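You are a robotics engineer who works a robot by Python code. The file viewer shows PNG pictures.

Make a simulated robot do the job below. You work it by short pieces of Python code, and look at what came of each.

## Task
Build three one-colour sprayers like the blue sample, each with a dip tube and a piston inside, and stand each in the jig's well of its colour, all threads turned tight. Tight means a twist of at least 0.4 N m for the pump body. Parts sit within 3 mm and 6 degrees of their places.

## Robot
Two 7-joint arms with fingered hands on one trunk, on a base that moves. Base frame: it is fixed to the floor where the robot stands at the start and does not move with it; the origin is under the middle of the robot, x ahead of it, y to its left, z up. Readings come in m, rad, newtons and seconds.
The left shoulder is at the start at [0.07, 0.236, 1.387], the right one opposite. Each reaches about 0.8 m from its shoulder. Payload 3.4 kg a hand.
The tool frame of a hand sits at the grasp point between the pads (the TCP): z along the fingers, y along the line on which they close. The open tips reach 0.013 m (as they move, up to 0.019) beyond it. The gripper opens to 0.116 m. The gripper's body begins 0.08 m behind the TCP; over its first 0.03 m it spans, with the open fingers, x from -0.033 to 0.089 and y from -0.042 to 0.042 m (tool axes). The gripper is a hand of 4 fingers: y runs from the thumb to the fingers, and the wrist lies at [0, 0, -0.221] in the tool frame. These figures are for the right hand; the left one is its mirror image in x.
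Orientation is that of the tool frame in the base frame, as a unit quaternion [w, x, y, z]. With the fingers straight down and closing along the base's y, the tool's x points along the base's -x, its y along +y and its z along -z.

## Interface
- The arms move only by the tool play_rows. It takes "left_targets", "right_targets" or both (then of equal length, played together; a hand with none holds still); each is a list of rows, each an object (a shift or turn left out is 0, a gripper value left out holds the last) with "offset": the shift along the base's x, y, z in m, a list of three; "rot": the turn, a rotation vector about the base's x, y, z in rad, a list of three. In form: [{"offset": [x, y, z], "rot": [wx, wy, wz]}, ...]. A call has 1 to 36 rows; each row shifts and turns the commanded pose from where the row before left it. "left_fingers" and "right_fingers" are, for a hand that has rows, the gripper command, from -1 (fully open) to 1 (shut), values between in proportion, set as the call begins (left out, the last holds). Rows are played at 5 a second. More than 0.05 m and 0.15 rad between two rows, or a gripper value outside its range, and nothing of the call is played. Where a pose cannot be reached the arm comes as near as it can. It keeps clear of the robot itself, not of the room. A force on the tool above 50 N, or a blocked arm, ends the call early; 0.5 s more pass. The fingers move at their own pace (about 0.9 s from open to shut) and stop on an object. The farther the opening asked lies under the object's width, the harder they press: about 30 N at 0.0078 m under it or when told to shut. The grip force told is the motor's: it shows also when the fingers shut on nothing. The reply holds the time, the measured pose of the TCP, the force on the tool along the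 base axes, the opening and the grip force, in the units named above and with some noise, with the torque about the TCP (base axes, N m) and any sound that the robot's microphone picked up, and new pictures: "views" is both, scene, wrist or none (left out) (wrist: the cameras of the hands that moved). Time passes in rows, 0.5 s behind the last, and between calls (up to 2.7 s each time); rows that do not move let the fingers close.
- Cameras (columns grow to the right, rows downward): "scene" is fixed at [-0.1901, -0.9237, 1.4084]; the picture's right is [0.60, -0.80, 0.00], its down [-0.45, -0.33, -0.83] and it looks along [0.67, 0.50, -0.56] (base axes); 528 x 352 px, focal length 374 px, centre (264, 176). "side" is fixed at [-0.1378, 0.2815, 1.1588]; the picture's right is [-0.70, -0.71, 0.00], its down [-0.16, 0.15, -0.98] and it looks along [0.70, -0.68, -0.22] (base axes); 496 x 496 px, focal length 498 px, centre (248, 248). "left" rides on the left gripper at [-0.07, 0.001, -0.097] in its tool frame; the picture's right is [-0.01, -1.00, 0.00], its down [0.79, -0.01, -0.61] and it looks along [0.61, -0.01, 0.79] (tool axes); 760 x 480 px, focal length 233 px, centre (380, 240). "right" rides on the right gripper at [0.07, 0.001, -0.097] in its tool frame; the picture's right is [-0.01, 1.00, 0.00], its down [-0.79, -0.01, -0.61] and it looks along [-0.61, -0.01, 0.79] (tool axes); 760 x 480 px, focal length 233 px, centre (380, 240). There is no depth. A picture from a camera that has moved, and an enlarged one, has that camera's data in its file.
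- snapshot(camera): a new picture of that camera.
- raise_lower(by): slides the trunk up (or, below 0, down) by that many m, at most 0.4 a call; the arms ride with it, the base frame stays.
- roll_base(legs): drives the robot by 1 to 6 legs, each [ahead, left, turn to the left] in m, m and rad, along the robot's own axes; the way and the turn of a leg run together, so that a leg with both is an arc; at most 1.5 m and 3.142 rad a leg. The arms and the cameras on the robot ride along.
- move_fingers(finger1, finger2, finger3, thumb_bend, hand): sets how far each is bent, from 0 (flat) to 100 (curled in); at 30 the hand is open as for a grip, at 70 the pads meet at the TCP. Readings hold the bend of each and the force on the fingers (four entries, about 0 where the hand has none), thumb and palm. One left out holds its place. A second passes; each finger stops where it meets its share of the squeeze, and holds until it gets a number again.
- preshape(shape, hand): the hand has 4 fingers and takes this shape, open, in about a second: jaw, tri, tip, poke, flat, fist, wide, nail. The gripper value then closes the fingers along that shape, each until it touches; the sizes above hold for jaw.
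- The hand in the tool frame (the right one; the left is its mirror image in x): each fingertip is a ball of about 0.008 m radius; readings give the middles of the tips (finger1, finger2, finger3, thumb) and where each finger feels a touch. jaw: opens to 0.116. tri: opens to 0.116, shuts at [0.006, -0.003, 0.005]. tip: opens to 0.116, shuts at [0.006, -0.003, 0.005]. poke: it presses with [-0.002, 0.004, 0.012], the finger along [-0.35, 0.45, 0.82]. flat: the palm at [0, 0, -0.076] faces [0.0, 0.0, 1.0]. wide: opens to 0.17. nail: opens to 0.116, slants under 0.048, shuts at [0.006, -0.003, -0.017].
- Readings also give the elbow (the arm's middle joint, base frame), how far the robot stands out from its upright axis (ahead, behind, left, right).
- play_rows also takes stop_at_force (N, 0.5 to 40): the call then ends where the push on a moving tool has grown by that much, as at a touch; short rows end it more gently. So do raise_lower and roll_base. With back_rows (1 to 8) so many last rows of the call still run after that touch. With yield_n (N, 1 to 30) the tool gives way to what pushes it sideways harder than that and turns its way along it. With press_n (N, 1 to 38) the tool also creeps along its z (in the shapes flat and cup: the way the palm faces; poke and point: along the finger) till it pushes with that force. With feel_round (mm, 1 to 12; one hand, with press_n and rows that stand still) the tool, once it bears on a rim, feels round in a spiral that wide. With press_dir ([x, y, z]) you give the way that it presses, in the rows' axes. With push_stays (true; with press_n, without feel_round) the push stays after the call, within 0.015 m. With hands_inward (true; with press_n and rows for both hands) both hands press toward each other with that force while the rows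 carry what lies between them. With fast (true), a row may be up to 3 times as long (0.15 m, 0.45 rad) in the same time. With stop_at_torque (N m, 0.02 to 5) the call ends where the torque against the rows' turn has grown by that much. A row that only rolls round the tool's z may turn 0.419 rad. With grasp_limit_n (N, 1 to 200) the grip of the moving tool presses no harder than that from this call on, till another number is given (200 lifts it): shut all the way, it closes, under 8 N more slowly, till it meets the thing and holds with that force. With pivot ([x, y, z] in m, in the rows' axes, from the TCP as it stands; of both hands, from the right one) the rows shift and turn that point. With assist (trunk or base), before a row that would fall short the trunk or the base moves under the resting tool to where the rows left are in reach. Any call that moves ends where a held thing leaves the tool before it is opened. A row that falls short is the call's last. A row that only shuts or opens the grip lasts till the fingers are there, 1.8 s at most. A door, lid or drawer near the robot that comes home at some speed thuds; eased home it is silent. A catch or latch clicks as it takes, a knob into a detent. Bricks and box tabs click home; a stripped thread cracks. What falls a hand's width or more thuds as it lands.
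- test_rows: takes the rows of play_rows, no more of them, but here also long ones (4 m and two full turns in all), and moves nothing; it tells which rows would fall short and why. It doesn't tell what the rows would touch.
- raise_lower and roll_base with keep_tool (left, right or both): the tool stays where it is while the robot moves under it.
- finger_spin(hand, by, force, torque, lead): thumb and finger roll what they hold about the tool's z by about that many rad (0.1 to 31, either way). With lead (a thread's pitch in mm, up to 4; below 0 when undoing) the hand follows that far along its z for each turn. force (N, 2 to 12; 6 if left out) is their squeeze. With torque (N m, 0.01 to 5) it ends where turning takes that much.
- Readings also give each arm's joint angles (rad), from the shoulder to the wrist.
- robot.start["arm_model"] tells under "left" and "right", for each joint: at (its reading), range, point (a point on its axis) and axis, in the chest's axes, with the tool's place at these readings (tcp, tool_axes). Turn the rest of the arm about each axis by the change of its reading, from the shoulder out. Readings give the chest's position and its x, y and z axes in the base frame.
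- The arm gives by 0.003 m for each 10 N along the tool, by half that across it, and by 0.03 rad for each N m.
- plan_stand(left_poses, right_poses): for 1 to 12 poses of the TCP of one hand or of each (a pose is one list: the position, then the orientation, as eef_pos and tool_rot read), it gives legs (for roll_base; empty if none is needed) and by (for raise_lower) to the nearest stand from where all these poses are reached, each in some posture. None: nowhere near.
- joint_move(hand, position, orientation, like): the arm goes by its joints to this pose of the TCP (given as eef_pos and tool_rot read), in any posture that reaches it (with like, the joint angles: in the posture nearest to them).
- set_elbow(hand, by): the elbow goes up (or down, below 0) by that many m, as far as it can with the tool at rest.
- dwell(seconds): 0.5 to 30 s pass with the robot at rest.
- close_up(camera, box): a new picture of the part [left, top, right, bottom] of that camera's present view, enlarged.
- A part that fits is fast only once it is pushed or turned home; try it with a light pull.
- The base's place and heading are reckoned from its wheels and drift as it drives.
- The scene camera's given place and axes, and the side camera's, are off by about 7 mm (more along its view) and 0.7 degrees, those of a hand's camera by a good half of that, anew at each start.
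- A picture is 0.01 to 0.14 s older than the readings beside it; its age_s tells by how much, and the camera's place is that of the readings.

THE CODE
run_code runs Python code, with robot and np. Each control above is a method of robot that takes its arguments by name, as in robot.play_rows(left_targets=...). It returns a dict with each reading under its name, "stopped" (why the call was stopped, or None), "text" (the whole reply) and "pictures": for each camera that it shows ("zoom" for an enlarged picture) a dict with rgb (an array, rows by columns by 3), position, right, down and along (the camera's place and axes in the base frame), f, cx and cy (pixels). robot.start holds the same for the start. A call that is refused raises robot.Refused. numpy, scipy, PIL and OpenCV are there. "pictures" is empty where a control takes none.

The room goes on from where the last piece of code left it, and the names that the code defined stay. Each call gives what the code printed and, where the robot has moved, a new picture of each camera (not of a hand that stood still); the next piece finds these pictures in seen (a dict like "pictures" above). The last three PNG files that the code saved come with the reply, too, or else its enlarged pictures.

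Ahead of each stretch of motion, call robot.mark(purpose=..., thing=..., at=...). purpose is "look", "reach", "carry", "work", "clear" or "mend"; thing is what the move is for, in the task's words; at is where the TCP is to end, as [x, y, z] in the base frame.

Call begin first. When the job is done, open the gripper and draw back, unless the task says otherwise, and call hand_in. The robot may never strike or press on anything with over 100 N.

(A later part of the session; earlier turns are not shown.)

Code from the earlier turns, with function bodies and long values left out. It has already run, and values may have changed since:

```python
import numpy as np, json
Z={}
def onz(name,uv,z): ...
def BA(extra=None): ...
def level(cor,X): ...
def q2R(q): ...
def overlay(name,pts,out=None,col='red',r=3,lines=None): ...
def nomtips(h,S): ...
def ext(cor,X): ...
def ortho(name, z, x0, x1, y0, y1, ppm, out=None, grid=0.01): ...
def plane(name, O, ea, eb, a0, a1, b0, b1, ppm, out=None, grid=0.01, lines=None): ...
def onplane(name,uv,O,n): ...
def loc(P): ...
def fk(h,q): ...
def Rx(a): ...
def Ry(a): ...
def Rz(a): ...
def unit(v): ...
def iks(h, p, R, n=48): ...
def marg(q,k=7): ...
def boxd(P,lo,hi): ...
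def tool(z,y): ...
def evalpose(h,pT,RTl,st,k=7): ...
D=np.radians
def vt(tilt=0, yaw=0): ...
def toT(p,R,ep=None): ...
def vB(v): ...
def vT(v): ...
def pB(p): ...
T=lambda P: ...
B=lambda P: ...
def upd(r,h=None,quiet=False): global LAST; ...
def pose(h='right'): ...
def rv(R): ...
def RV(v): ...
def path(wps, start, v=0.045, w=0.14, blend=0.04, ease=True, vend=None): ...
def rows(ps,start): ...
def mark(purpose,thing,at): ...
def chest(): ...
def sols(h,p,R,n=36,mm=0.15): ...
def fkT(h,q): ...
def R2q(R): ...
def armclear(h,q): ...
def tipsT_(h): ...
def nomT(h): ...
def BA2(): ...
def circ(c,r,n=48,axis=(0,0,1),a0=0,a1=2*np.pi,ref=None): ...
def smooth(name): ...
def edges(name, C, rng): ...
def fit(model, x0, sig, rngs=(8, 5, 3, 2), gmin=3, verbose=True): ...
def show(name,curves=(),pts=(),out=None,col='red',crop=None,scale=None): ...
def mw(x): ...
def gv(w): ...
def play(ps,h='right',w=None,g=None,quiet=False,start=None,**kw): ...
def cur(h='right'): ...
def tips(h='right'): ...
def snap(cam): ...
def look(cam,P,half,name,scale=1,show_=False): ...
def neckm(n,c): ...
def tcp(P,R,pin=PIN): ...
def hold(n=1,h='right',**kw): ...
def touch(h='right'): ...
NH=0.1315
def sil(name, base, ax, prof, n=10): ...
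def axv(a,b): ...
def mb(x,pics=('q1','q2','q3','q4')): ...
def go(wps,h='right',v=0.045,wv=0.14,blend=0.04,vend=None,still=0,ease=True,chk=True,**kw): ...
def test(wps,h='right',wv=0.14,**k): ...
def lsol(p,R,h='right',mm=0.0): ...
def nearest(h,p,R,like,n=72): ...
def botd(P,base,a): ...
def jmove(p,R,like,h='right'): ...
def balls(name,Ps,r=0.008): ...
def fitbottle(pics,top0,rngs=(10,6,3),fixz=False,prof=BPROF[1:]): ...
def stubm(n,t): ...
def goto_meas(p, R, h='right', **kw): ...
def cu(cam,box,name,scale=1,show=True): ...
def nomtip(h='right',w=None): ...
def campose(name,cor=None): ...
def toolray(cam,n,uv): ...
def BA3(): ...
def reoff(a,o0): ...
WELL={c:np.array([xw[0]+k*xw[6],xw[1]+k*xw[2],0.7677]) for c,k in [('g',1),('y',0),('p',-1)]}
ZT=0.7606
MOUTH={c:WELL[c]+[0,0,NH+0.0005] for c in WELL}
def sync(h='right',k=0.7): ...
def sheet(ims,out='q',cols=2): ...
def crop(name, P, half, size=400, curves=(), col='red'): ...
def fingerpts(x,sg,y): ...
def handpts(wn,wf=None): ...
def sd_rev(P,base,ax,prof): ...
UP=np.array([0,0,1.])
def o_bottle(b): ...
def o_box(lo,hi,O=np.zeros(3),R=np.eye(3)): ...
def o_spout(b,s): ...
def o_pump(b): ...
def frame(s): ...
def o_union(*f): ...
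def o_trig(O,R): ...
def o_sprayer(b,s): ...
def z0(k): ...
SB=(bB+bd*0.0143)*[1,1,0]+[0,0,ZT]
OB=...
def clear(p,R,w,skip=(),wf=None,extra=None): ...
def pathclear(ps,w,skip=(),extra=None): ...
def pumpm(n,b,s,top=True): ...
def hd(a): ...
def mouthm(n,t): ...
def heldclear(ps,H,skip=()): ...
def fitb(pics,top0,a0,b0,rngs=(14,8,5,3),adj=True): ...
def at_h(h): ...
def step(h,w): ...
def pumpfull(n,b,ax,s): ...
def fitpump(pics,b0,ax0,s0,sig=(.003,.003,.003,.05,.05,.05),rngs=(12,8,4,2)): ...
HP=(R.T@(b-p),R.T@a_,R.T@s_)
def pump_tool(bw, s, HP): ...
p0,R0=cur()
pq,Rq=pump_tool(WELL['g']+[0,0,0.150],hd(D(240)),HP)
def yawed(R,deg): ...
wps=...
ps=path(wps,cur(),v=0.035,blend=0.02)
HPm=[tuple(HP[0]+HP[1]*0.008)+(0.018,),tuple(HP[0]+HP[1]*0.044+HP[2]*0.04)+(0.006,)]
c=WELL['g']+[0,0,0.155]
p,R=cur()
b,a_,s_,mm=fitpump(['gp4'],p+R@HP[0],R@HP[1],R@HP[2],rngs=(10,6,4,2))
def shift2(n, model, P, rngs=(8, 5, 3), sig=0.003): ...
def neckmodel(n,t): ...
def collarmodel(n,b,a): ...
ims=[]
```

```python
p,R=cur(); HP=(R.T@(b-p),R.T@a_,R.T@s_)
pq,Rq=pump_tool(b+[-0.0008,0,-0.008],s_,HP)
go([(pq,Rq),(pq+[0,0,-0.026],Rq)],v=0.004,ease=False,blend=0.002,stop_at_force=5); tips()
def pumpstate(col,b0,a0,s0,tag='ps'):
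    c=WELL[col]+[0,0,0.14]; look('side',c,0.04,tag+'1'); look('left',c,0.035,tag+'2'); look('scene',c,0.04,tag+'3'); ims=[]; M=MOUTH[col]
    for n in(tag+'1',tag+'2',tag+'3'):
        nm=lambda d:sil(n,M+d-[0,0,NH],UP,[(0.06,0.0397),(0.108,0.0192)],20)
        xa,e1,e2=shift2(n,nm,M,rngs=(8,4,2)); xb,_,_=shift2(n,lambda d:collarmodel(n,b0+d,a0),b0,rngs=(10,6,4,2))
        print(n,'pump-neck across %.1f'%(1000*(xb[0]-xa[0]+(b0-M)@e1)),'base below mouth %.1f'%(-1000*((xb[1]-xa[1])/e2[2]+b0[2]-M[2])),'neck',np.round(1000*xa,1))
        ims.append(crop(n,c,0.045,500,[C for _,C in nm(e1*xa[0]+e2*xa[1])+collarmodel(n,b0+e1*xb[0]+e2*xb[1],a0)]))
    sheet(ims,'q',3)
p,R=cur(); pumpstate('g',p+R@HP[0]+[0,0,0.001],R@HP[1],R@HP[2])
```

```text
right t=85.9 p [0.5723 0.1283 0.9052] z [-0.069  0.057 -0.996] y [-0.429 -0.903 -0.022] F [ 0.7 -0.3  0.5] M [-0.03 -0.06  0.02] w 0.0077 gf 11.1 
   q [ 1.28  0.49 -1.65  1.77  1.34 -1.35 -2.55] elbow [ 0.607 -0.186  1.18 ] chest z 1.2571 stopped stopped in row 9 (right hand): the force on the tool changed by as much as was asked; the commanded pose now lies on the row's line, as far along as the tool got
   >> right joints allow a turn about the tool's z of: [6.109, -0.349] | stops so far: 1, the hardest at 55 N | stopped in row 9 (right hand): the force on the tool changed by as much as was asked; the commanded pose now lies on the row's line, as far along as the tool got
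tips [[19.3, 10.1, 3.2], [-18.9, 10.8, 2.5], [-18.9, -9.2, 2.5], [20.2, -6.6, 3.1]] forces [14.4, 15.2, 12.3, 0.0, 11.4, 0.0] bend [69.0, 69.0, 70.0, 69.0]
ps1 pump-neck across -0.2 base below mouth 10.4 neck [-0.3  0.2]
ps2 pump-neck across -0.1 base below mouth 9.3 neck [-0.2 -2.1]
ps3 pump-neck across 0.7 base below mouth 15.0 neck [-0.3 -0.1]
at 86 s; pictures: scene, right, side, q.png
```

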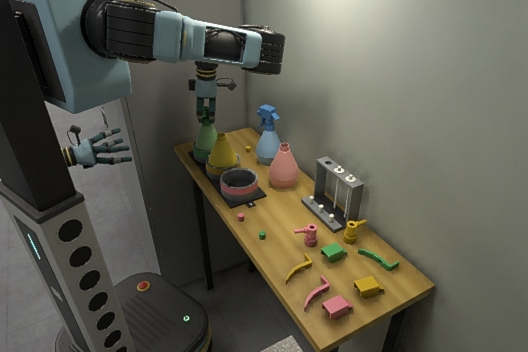

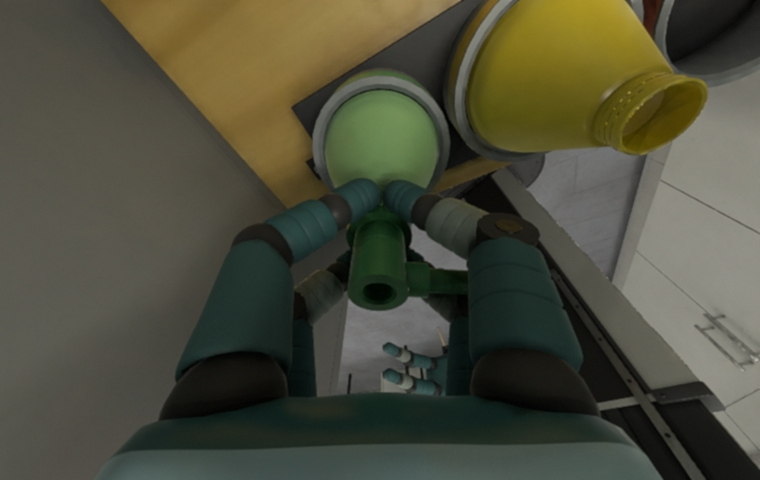

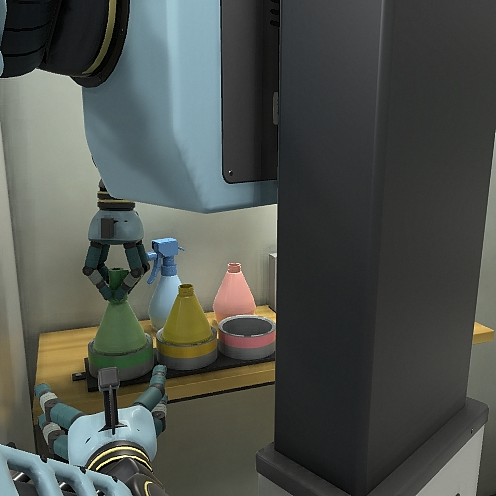

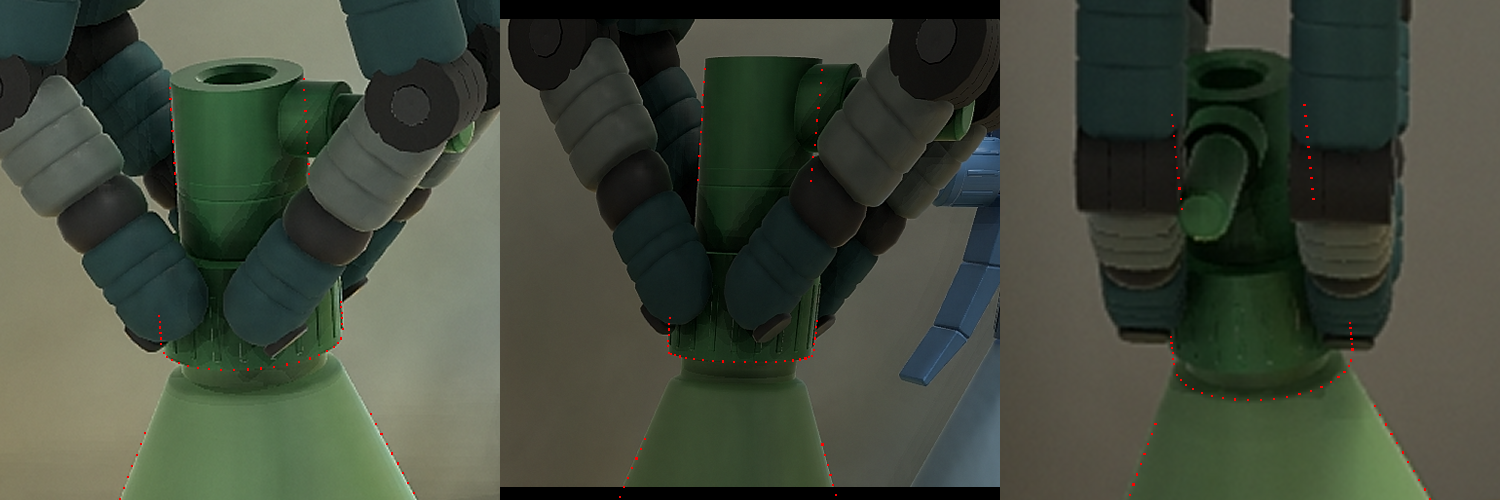

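```python
def twist(ang,axis_pt,step=0.148,lead=0.0,**kw):
    p0,R0=cur(); n=int(np.ceil(abs(ang)/step)); A=np.array([axis_pt[0],axis_pt[1],0.]); ps=[]
    for k in range(1,n+1):
        t=ang*k/n; Q=Rz(t); ps.append((A+Q@(p0-A)+[0,0,lead*t/(2*np.pi)],Q@R0))
    r=play(ps,**kw); p1,R1=pose(); print('turned %.2f rad, dz %.1f mm'%(np.arctan2(*(R1@R0.T)[[1,0],0]),1000*(p1[2]-p0[2]))); return r
p,R=cur(); AX=p+R@(HP[0]+HP[1]*0.012)
mark('work','green pump body',p-[0,0,0.005])
r=twist(-2.6,AX,press_n=5,press_dir=[0,0,-1],stop_at_torque=0.45); tips()
p,R=cur(); pumpstate('g',p+R@HP[0]+[0,0,0.001],R@HP[1],R@HP[2])
```

```text
right t=90.1 p [0.5716 0.1251 0.904 ] z [ 0.086 -0.014 -0.996] y [-0.098  0.995 -0.023] F [-0.  -1.   3.1] M [-0.04  0.08  0.01] w 0.0074 gf 11.8 
   q [ 1.01  0.41 -1.39  1.8   0.98 -1.66  0.08] elbow [ 0.583 -0.175  1.12 ] chest z 1.2561 stopped None
   >> right joints allow a turn about the tool's z of: [3.316, -3.142] | stops so far: 1, the hardest at 55 N
turned -2.60 rad, dz -1.2 mm
tips [[19.3, 10.1, 3.2], [-18.9, 10.8, 2.5], [-18.9, -9.2, 2.5], [20.2, -6.6, 3.1]] forces [15.4, 14.4, 14.2, 0.0, 11.8, 0.0] bend [70.0, 69.0, 70.0, 69.0]
ps1 pump-neck across 0.1 base below mouth 11.5 neck [0.2 0.3]
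ps2 pump-neck across -0.1 base below mouth 10.4 neck [ 0.2 -2.3]
ps3 pump-neck across -0.9 base below mouth 11.7 neck [ 0.5 -0.3]
at 90 s; pictures: scene, right, left, side, q.png
```

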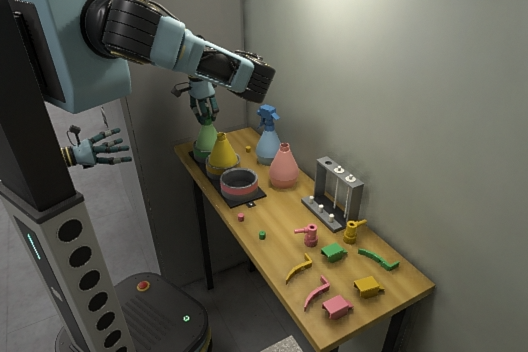

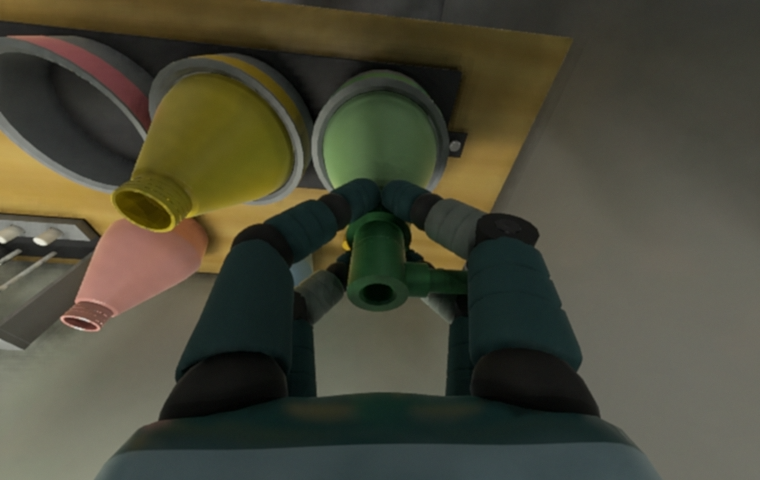

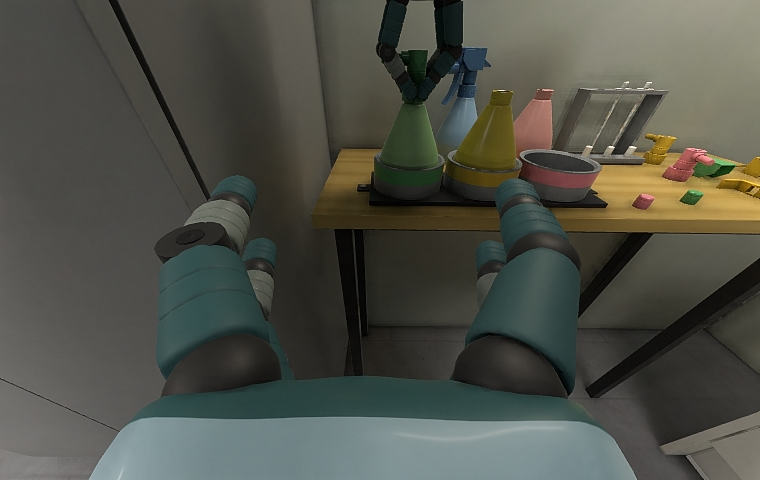

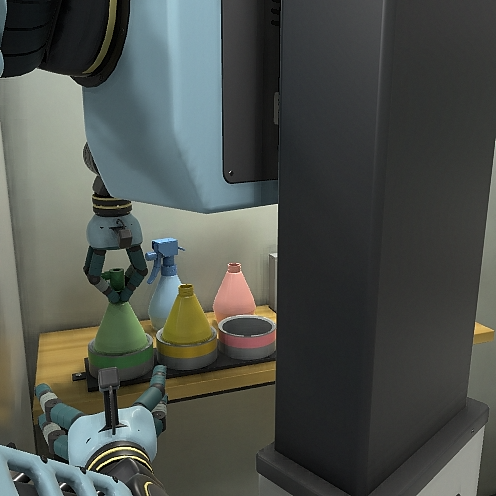

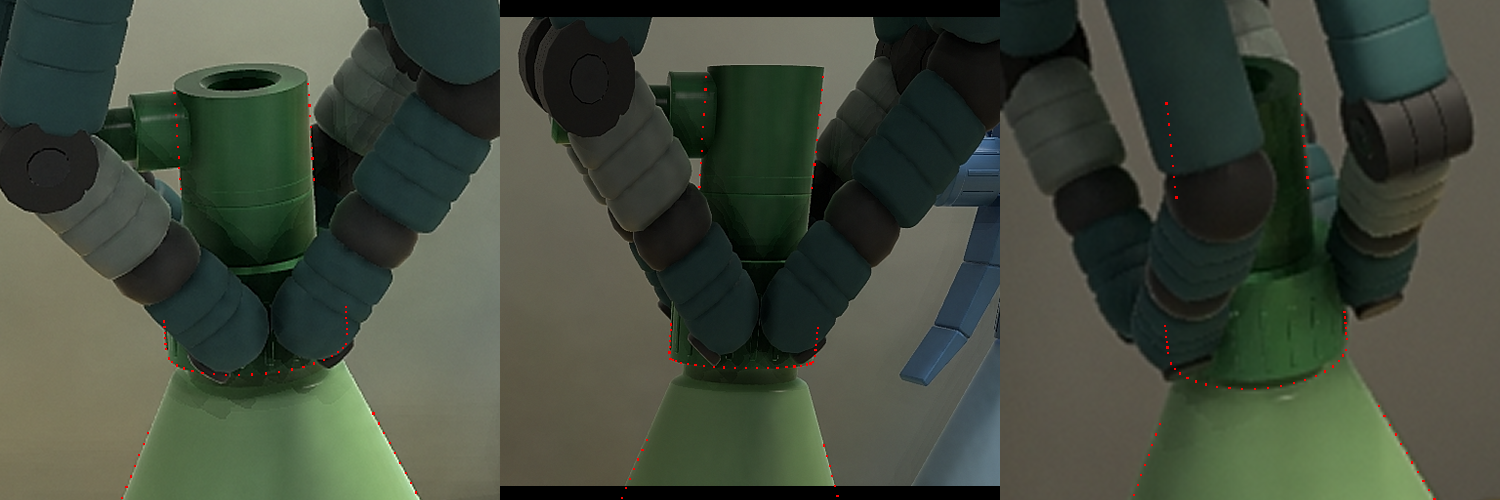

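```python
AX=np.array([MOUTH['g'][0],MOUTH['g'][1]-0.0002,0])
p,R=cur(); print('axis by hand',p+R@(HP[0]+HP[1]*0.012),AX)
AX=p+R@(HP[0]+HP[1]*0.012)
r=twist(-2.8,AX,press_n=5,press_dir=[0,0,-1],stop_at_torque=0.45); tips()
p,R=cur(); pumpstate('g',p+R@HP[0]+[0,0,0.001],R@HP[1],R@HP[2]); print('spout',np.degrees(np.arctan2(*(R@HP[2])[[1,0]])))
```

```text
axis by hand [0.5717 0.1259 0.8991] [0.5709 0.1267 0.    ]
right t=94.4 p [0.571  0.1267 0.9032] z [-0.083 -0.012 -0.997] y [ 0.427 -0.904 -0.025] F [-0.3  0.3  2.7] M [ 0.   -0.08  0.03] w 0.0077 gf 11.9 
   q [ 0.57  0.19 -0.82  1.7   0.65 -1.96  2.49] elbow [ 0.505 -0.151  1.036] chest z 1.2561 stopped None
   >> right joints allow a turn about the tool's z of: [0.524, -5.76] | stops so far: 1, the hardest at 55 N
turned -2.80 rad, dz -0.8 mm
tips [[19.3, 10.1, 3.2], [-18.9, 10.8, 2.5], [-18.9, -9.2, 2.5], [20.3, -5.8, 3.3]] forces [15.5, 14.5, 14.5, 0.0, 12.4, 0.0] bend [70.0, 69.0, 70.0, 69.0]
ps1 pump-neck across -0.1 base below mouth 12.5 neck [-0.7 -0.1]
ps2 pump-neck across -0.3 base below mouth 11.6 neck [-0.6 -2.4]
ps3 pump-neck across 1.8 base below mouth 10.9 neck [-0.9 -1.1]
spout -69.25013309833547
at 94 s; pictures: scene, right, left, side, q.png
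```

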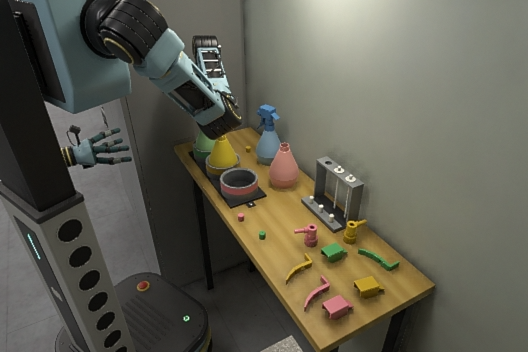

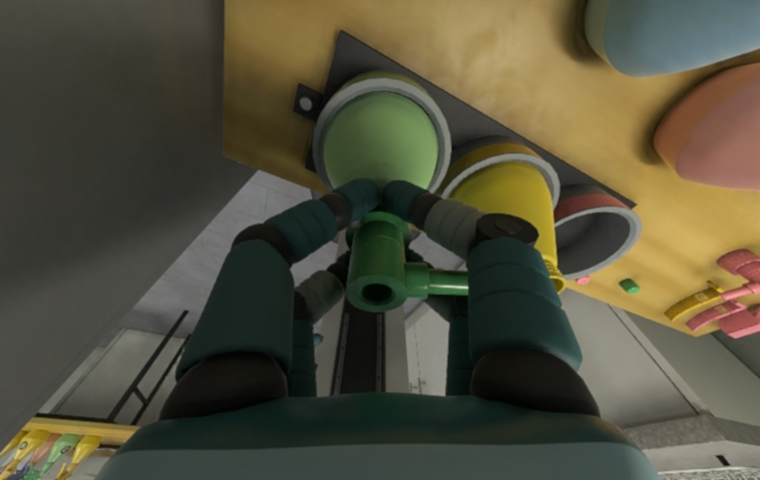

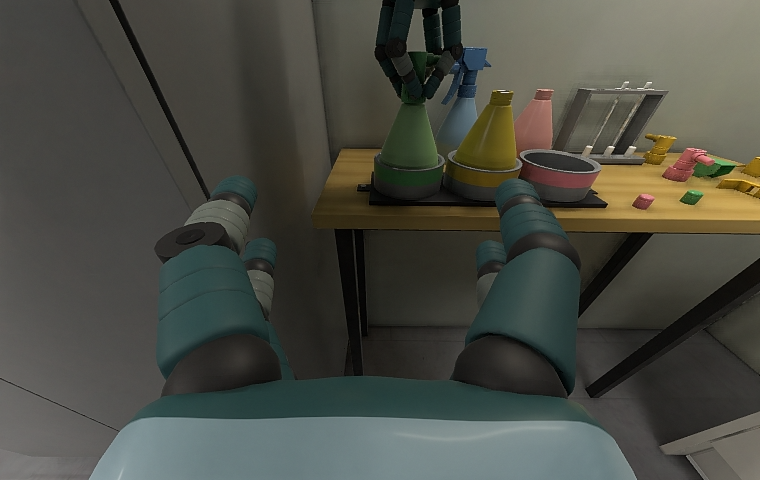

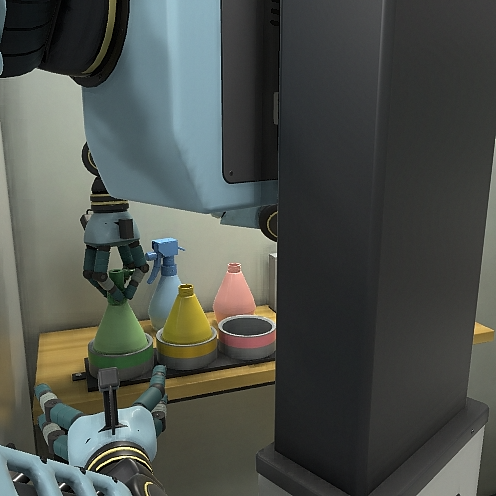

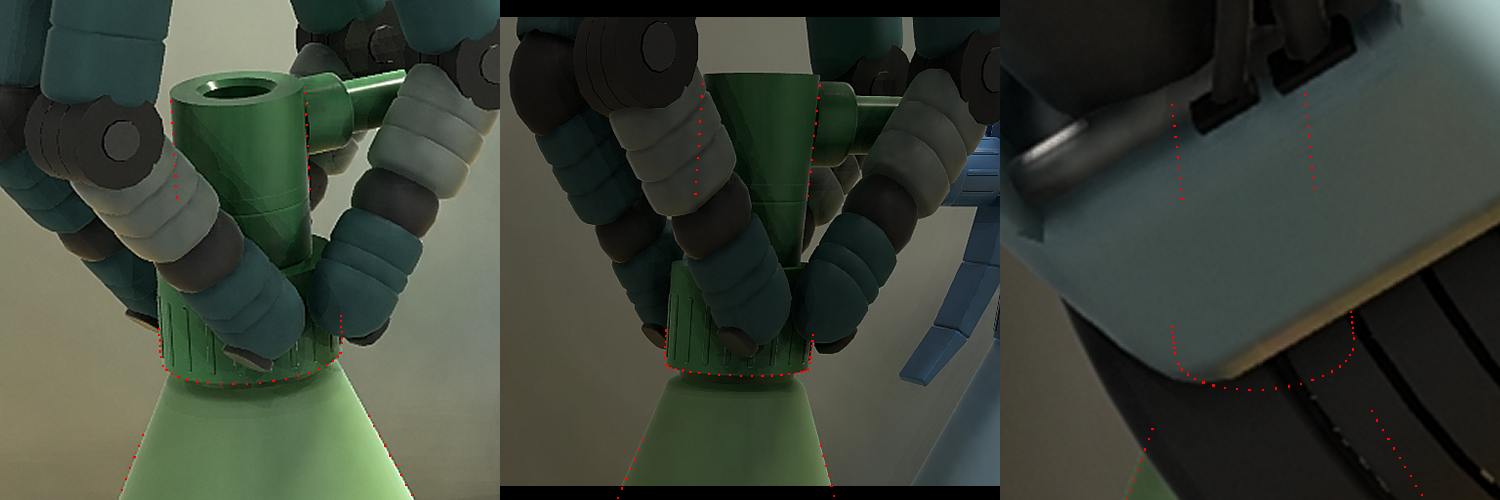

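```python
def yaw_of(R): return np.degrees(np.arctan2(-R[0,1],R[1,1]))
p0,R0=cur(); pc=np.array([MOUTH['g'][0],MOUTH['g'][1],0.9045]); y0=yaw_of(R0); print(y0)
ps=[(p0,R0)]*2+[(p0+(pc-p0)*t,RV(rv(vt(0,y0)@R0.T)*t)@R0) for t in(0.5,1)]
ys=y0+(140-y0)*np.cumsum([.5]+[1]*12+[.6,.25])/13.35
ps+=[(pc,vt(0,y)) for y in ys]
print(robot.test_rows(right_targets=rows(ps,cur()))['text'].split('\n')[0], pathclear(ps[3:],0.105,('gbot',),{'spout':o_spout(WELL['g']+[0,0,0.12],hd(D(-69)))}))
mark('work','green pump body',pc)
r=play(ps,w=0.105); sync()
look('right',pc+[0,0,0.015],0.045,'gp4')
b,a_,s_,mm=fitpump(['gp4'],WELL['g']+[0,0,0.12],UP,hd(D(-69)),(.003,.003,.002,.01,.01,.1),rngs=(16,8,4,2)); p,R=cur(); print('base in tool',R.T@(b-p),'spout',np.degrees(np.arctan2(s_[1],s_[0])))
show('gp4',[C for _,C in mm])
```

```text
-154.6891138081381
every row is in reach {'ybot': 29, 'spout': 10}
right t=99.7 p [0.5724 0.1268 0.9023] z [-0.008 -0.003 -1.   ] y [-0.645 -0.765  0.008] F [-0.2 -0.4 -0.3] M [-0.03  0.01  0.  ] w 0.1053 gf 0.1 
   q [ 1.2   0.44 -1.57  1.76  1.22 -1.48 -2.26] elbow [ 0.601 -0.175  1.161] chest z 1.2563 stopped None
   >> right joints allow a turn about the tool's z of: [5.76, -0.698] | stops so far: 1, the hardest at 55 N
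   err mm [ 1.4 -0.  -2.2] rot [-0.003  0.008 -0.002]
fit [ 0.0013 -0.0017 -0.0004 -0.0097 -0.0202  0.067 ] inliers 0.60
base in tool [0.0018 0.0009 0.0156] spout -65.1672731192337
at 100 s; pictures: scene, right, left, side, gp4.png
```

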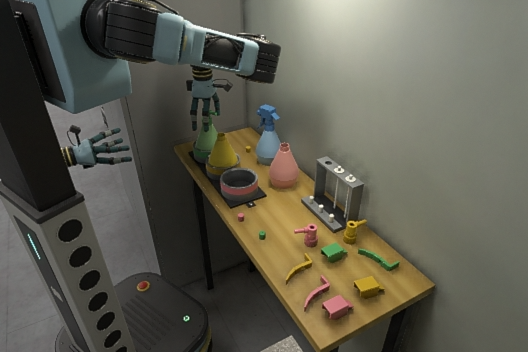

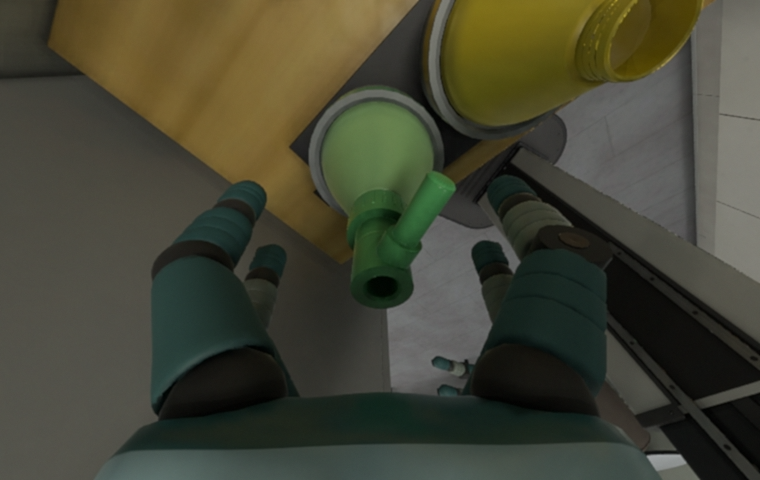

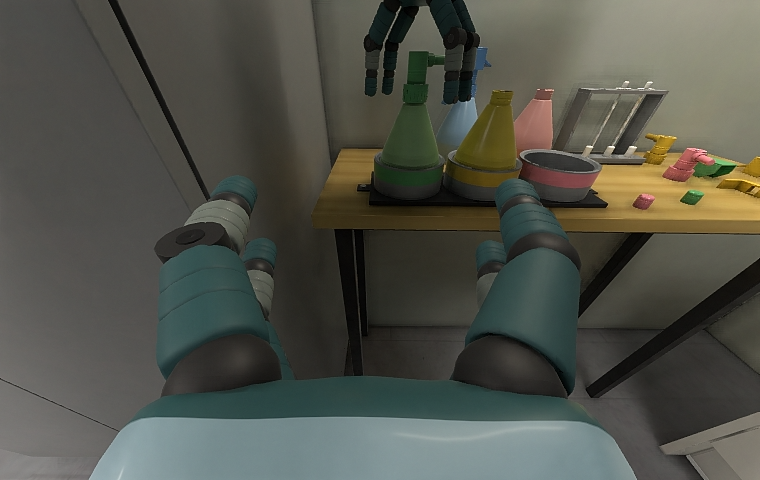

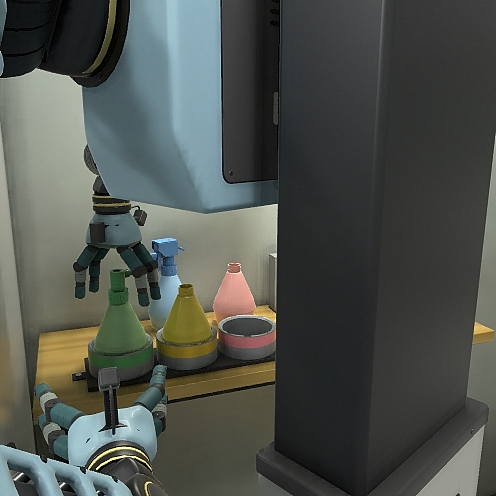

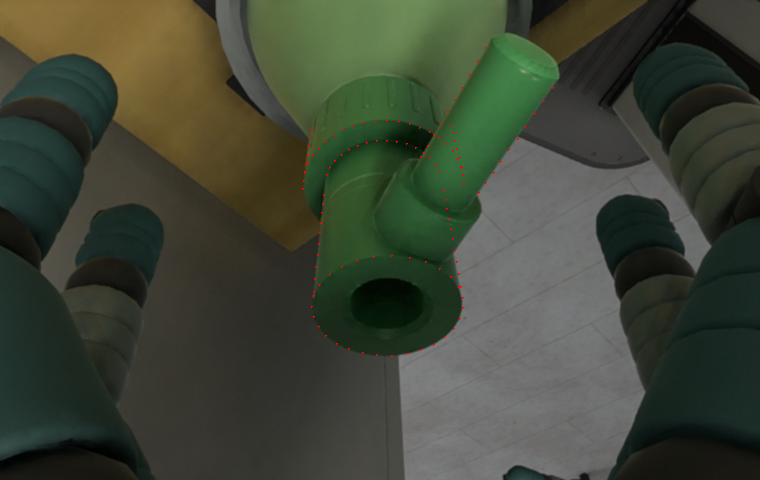

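```python
p,R=cur(); cc=b+a_*0.012; p1=np.array([cc[0],cc[1],b[2]+0.0115+0.004]); print(p1-p)
play([(p1,R)]*5,g=1,grasp_limit_n=15); tips(); touch()
SPO=R.T@s_
def roll(ang,step,**kw):
    p0,R0=cur(); n=int(np.ceil(abs(ang)/step-1e-9)); ps=[(p0,R0@Rz(ang*k/n)) for k in range(1,n+1)]
    r=play(ps,**kw); p1,R1=pose(); t=np.arctan2(*(R0.T@R1)[[1,0],0]); print('rolled %.2f rad (mod 2pi), dz %.1f mm'%(t,1000*(p1[2]-p0[2])),'spout',np.degrees(np.arctan2(*(R1@SPO)[[1,0]]))); return r
```

```text
[ 0.0005 -0.0018 -0.0001]
right t=101.3 p [0.5718 0.1261 0.9019] z [-0.008 -0.003 -1.   ] y [-0.647 -0.763  0.008] F [ 0.6  0.1 -0.1] M [-0.02  0.02 -0.01] w 0.0713 gf 0.1 
   q [ 1.2   0.45 -1.57  1.76  1.22 -1.48 -2.26] elbow [ 0.599 -0.175  1.164] chest z 1.2563 stopped None
   >> right joints allow a turn about the tool's z of: [5.76, -0.698] | stops so far: 1, the hardest at 55 N
   err mm [-0.6  1.1 -0.9] rot [-0.002  0.006 -0.004]
tips [[19.4, 46.1, 5.0], [-18.9, 39.2, 3.9], [-18.7, -42.3, 5.4], [19.4, -43.9, 4.8]] forces [0.1, 0.1, 0.0, 0.0, 0.1, 0.1] bend [44.0, 49.0, 47.0, 45.0]
{'right_touch': [[0.0137, 0.0076, 0.0038], [-0.0149, 0.0066, 0.0029], [-0.0137, -0.008, 0.0023], [0.0152, -0.0049, 0.0029]]}
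at 101 s; pictures: scene, right, side
```

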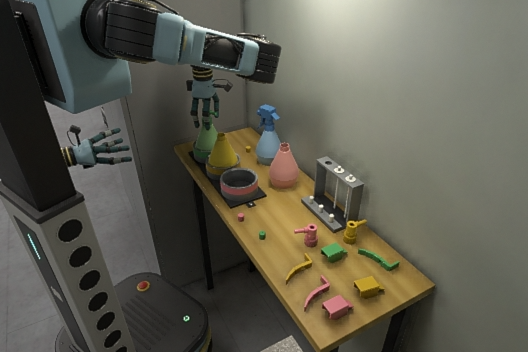

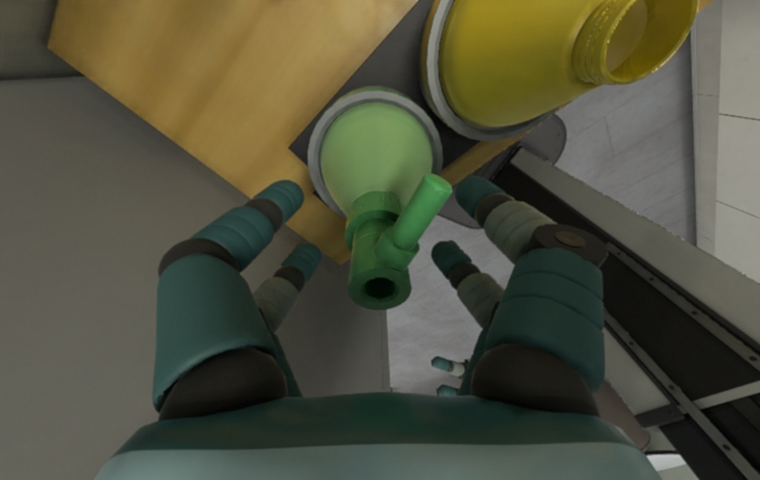

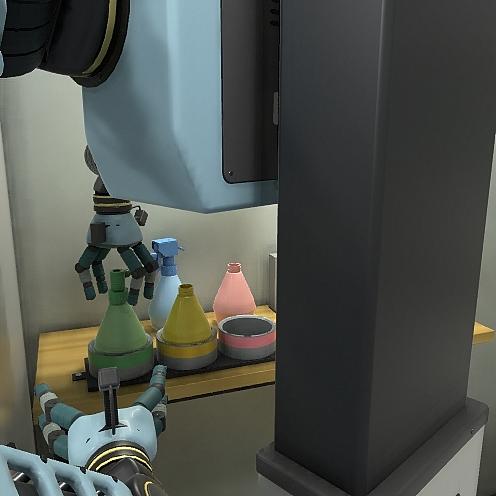

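```python
hold(1,w=0.022,quiet=True); tips()
hold(1,g=1); tips(); touch()
```

```text
tips [[19.3, 18.9, 4.5], [-19.0, 19.5, 4.0], [-18.9, -20.4, 3.4], [19.4, -18.6, 4.3]] forces [0.0, 0.0, 0.0, 0.0, 0.0, 0.0] bend [62.0, 62.0, 62.0, 62.0]
right t=105.7 p [0.5717 0.1263 0.9017] z [-0.008 -0.003 -1.   ] y [-0.647 -0.763  0.008] F [ 0.3 -0.2 -0.5] M [-0.01  0.02  0.02] w 0.0118 gf 11.1 
   q [ 1.2   0.45 -1.57  1.76  1.22 -1.48 -2.26] elbow [ 0.599 -0.175  1.164] chest z 1.2563 stopped None
   >> right joints allow a turn about the tool's z of: [5.76, -0.698] | stops so far: 1, the hardest at 55 N
   err mm [-0.7  1.3 -1.1] rot [-0.002  0.006 -0.004]
tips [[19.2, 8.0, 2.1], [-18.9, 11.0, 2.6], [-19.0, -11.5, 3.3], [19.0, -10.0, 3.1]] forces [10.2, 8.5, 11.8, 0.1, 5.9, 0.1] bend [70.0, 69.0, 67.0, 67.0]
{'right_touch': [[0.0141, 0.008, 0.0028], [-0.0145, 0.0071, 0.0025], [-0.0147, -0.0091, 0.004], [0.0139, -0.0087, 0.003]]}
at 106 s; pictures: scene, right, side
```

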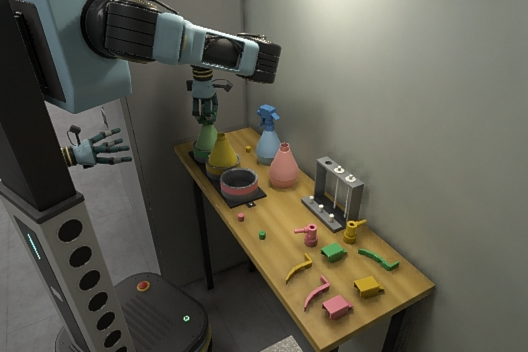

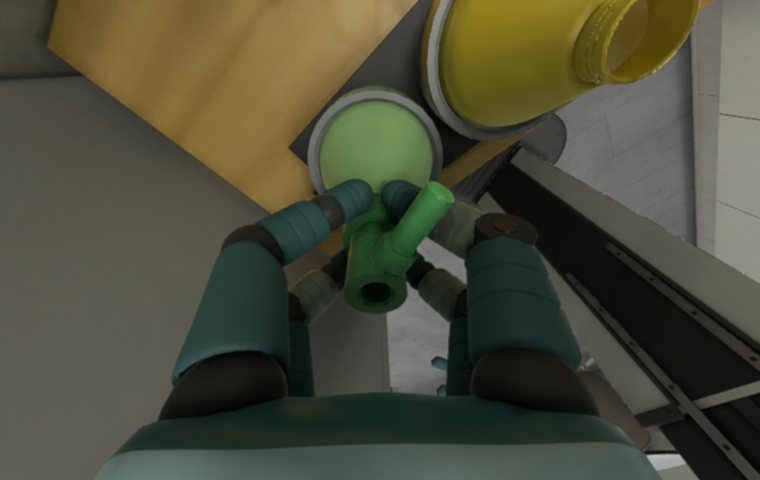

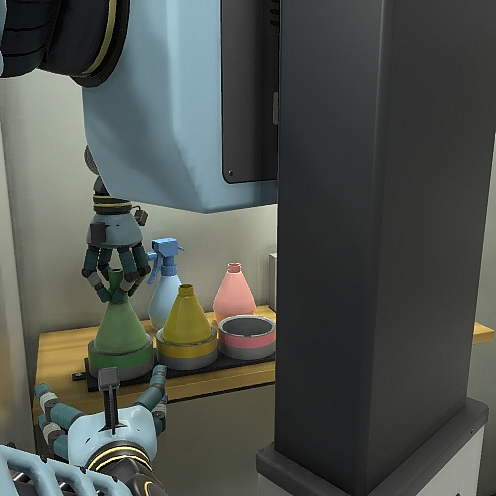

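```python
r=roll(4.6,0.22,press_n=4,stop_at_torque=0.25); tips()
p,R=cur(); pumpstate('g',WELL['g']+[0,0,0.118],UP,R@SPO)
```

```text
right t=110.5 p [0.5731 0.1265 0.8989] z [-0.006 -0.005 -1.   ] y [ 0.83  -0.557 -0.002] F [-0.8  0.1  3. ] M [0.   0.   0.02] w 0.0114 gf 15.0 
   q [ 0.57  0.23 -0.88  1.76  0.62 -1.92  2.  ] elbow [ 0.505 -0.163  1.039] chest z 1.2564 stopped None
   >> right joints allow a turn about the tool's z of: [1.047, -5.411] | stops so far: 1, the hardest at 55 N
rolled -1.68 rad (mod 2pi), dz -3.9 mm spout 31.0228575802384
tips [[19.3, 7.4, 2.6], [-18.8, 9.2, 3.0], [-19.1, -11.0, 3.1], [19.5, -8.9, 2.2]] forces [19.4, 13.5, 18.1, 0.0, 10.7, 0.0] bend [70.0, 70.0, 68.0, 67.0]
ps1 pump-neck across -0.1 base below mouth 14.4 neck [1.1 0. ]
ps2 pump-neck across -0.3 base below mouth 11.8 neck [ 1.3 -2.4]
ps3 pump-neck across -0.3 base below mouth 13.6 neck [0.5 0.4]
at 110 s; pictures: scene, right, left, side, q.png
```

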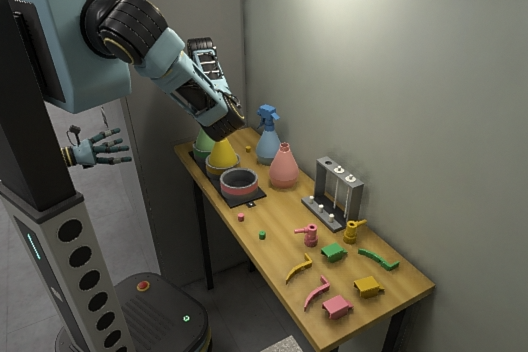

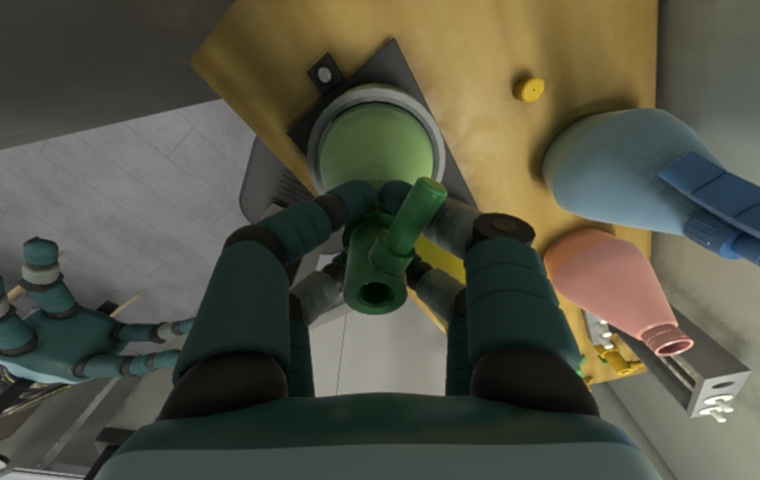

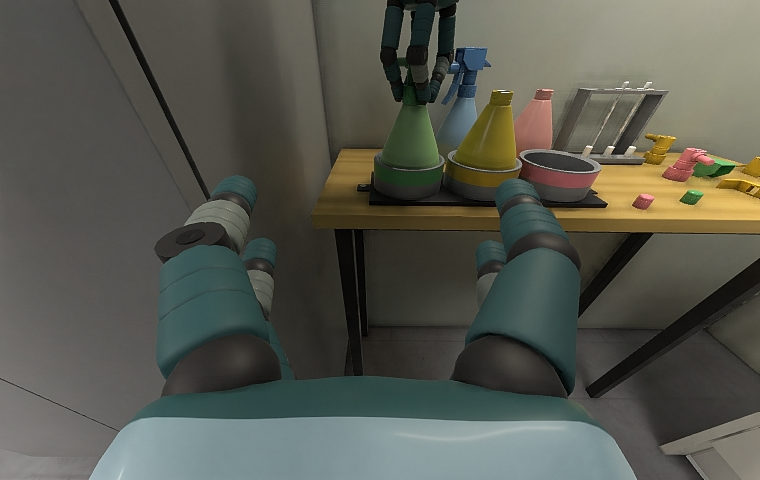

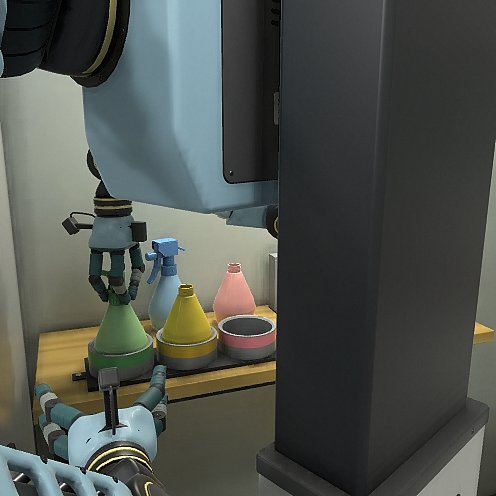

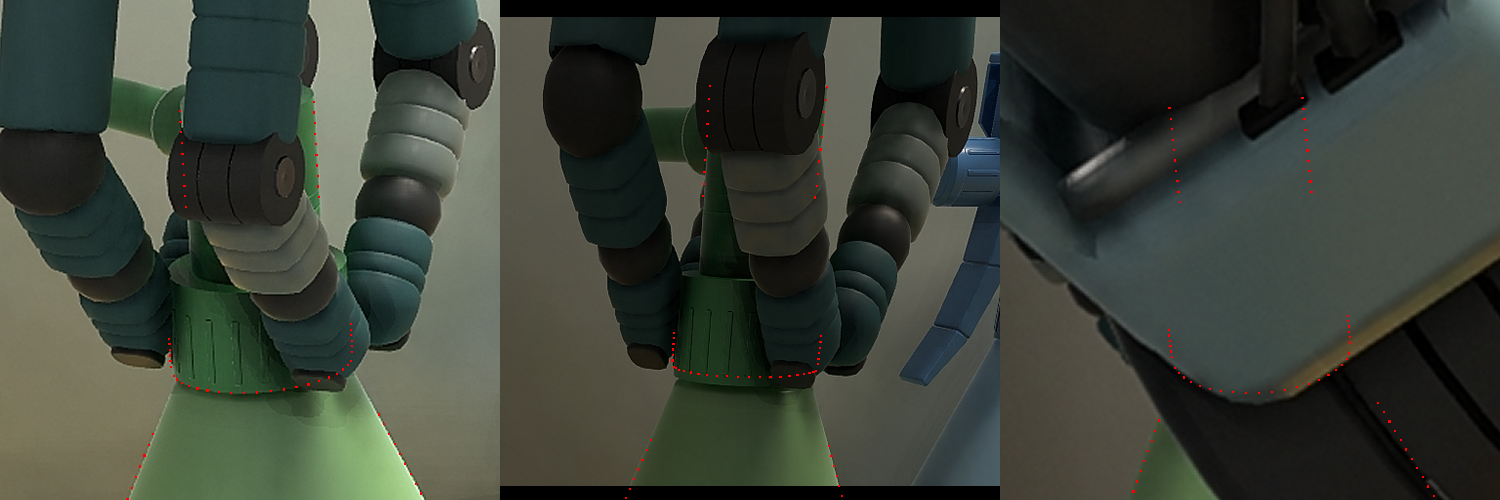

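```python
def regrip(col,yaw1,sdeg,zbase,lim=20):
    p0,R0=cur(); y0=yaw_of(R0); dy=(yaw1-y0)%360; pc=np.array([MOUTH[col][0],MOUTH[col][1],WELL[col][2]+zbase+0.0165])
    n=int(np.ceil(D(dy)/0.41))+1; prof=np.ones(n); prof[0]=.5; prof[-1]=.5; ys=y0+dy*np.cumsum(prof)/prof.sum()
    ps=[(p0,R0),(p0,R0),(pc,vt(0,y0))]+[(pc,vt(0,y)) for y in ys]
    t=robot.test_rows(right_targets=rows(ps,cur()))['text']; assert 'every row' in t,t
    play(ps,w=0.10); sync()
    look('right',pc+[0,0,0.015],0.045,'gp4')
    b,a_,s_,mm=fitpump(['gp4'],WELL[col]+[0,0,zbase],UP,hd(D(sdeg)),(.003,.003,.002,.005,.005,.1),rngs=(16,8,4,2)); p,R=cur(); print('base in tool',R.T@(b-p),'spout',np.degrees(np.arctan2(s_[1],s_[0])))
    show('gp4',[C for _,C in mm]); return b,a_,s_
b,a_,s_=regrip('g',31.0+2,31.0+4,0.1175)
```

```text
right t=113.8 p [0.5683 0.1251 0.8995] z [-0.002  0.004 -1.   ] y [-0.55   0.835  0.004] F [0.2 0.5 0.1] M [ 0.01  0.01 -0.02] w 0.1018 gf 0.0 
   q [ 0.98  0.43 -1.35  1.78  1.04 -1.63 -0.47] elbow [ 0.576 -0.179  1.119] chest z 1.2573 stopped None
   >> right joints allow a turn about the tool's z of: [3.84, -2.618] | stops so far: 1, the hardest at 55 N
   err mm [-2.6 -1.7 -2.2] rot [0.004 0.002 0.007]
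fit [-0.0008 -0.0007 -0.0007 -0.0151  0.0197 -0.0122] inliers 0.57
base in tool [-0.0007 -0.0002  0.0157] spout 34.302349967350985
at 114 s; pictures: scene, right, left, side, gp4.png
```

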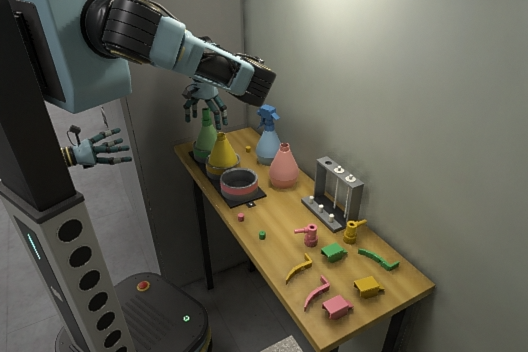

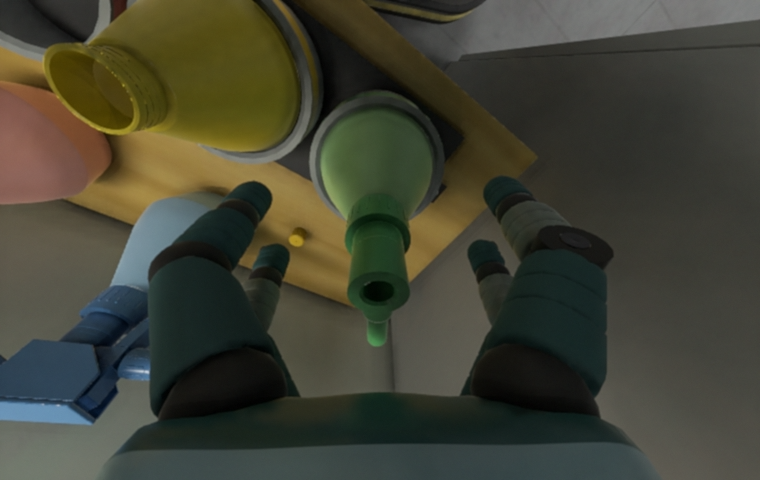

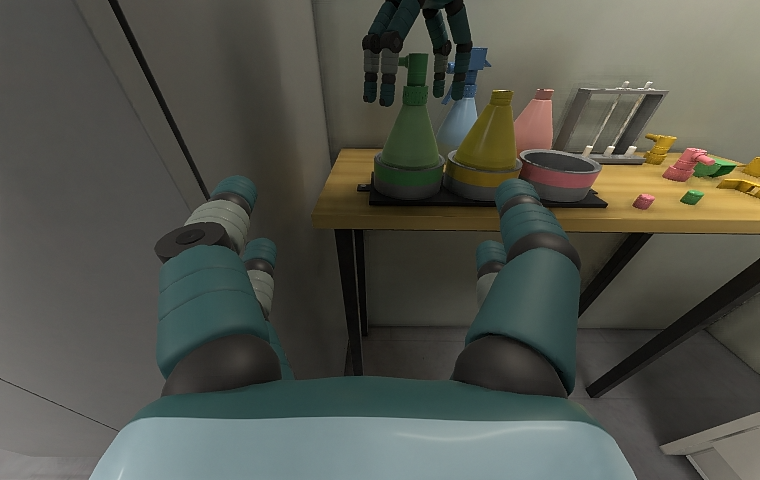

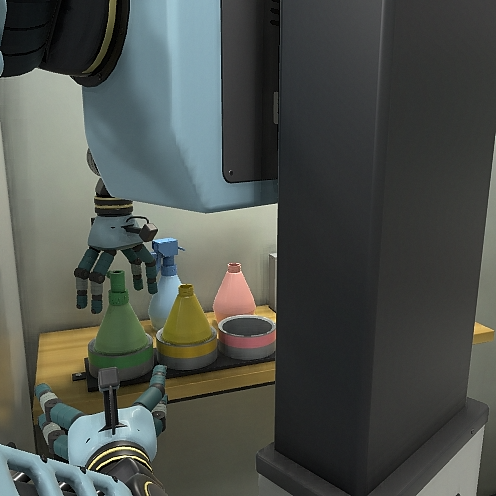

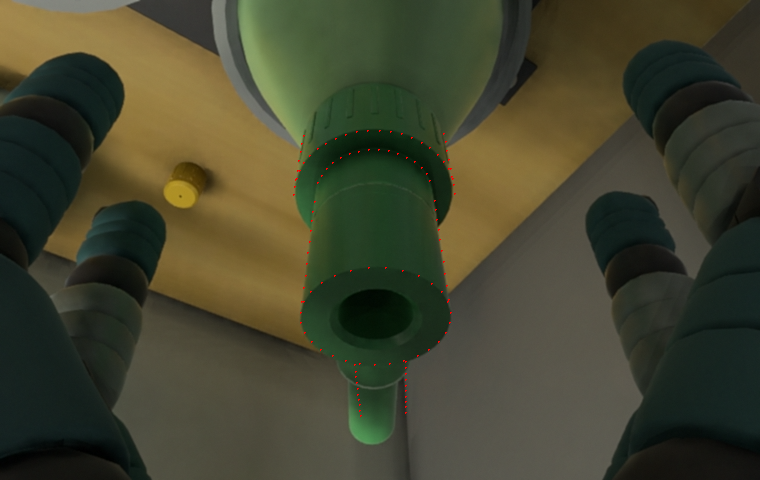

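```python
def height(n,base,zp,rng=(8,4,2)):
    base=np.array(base); M=base+[0,0,NH]; b0=base+[0,0,zp]
    nm=lambda d:sil(n,base+d,UP,[(0.038,0.0455),(0.06,0.0397),(0.108,0.0192)],14)
    pm=lambda d:collarmodel(n,b0+d,UP)+[(n,circ(b0+d+[0,0,0.021],0.0163,20,UP,-1.4,1.4,campose(n)[0]-b0))]
    xa,e1,e2=shift2(n,nm,M,rngs=rng); xb,_,_=shift2(n,pm,b0,rngs=rng); print(n,'pump base above bottle base %.1f'%(1000*(zp+(xb[1]-xa[1])/e2[2])))
    return crop(n,M-[0,0,0.012],0.025,380,[C for _,C in nm(e1*xa[0]+e2*xa[1])+pm(e1*xb[0]+e2*xb[1])])
look('side',MOUTH['g']-[0,0,0.02],0.06,'h1'); look('left',MOUTH['g']-[0,0,0.02],0.055,'h2'); Z['h3']=Z['S0']; 
ims=[height('h1',WELL['g'],0.117),height('h2',WELL['g'],0.117),height('s1',SB,0.1165),height('n1',SB,0.1165)]
sheet(ims,'q',4)
def grip_collar(b,a_,lim=18):
    p,R=cur(); cc=b+a_*0.012; p1=np.array([cc[0],cc[1],b[2]+0.016])
    play([(p1,R)]*2,w=0.02,grasp_limit_n=lim,quiet=True); hold(1,g=1); tips()
```

```text
h1 pump base above bottle base 115.4
h2 pump base above bottle base 117.9
s1 pump base above bottle base 116.1
n1 pump base above bottle base 115.1
at 114 s; pictures: q.png
```

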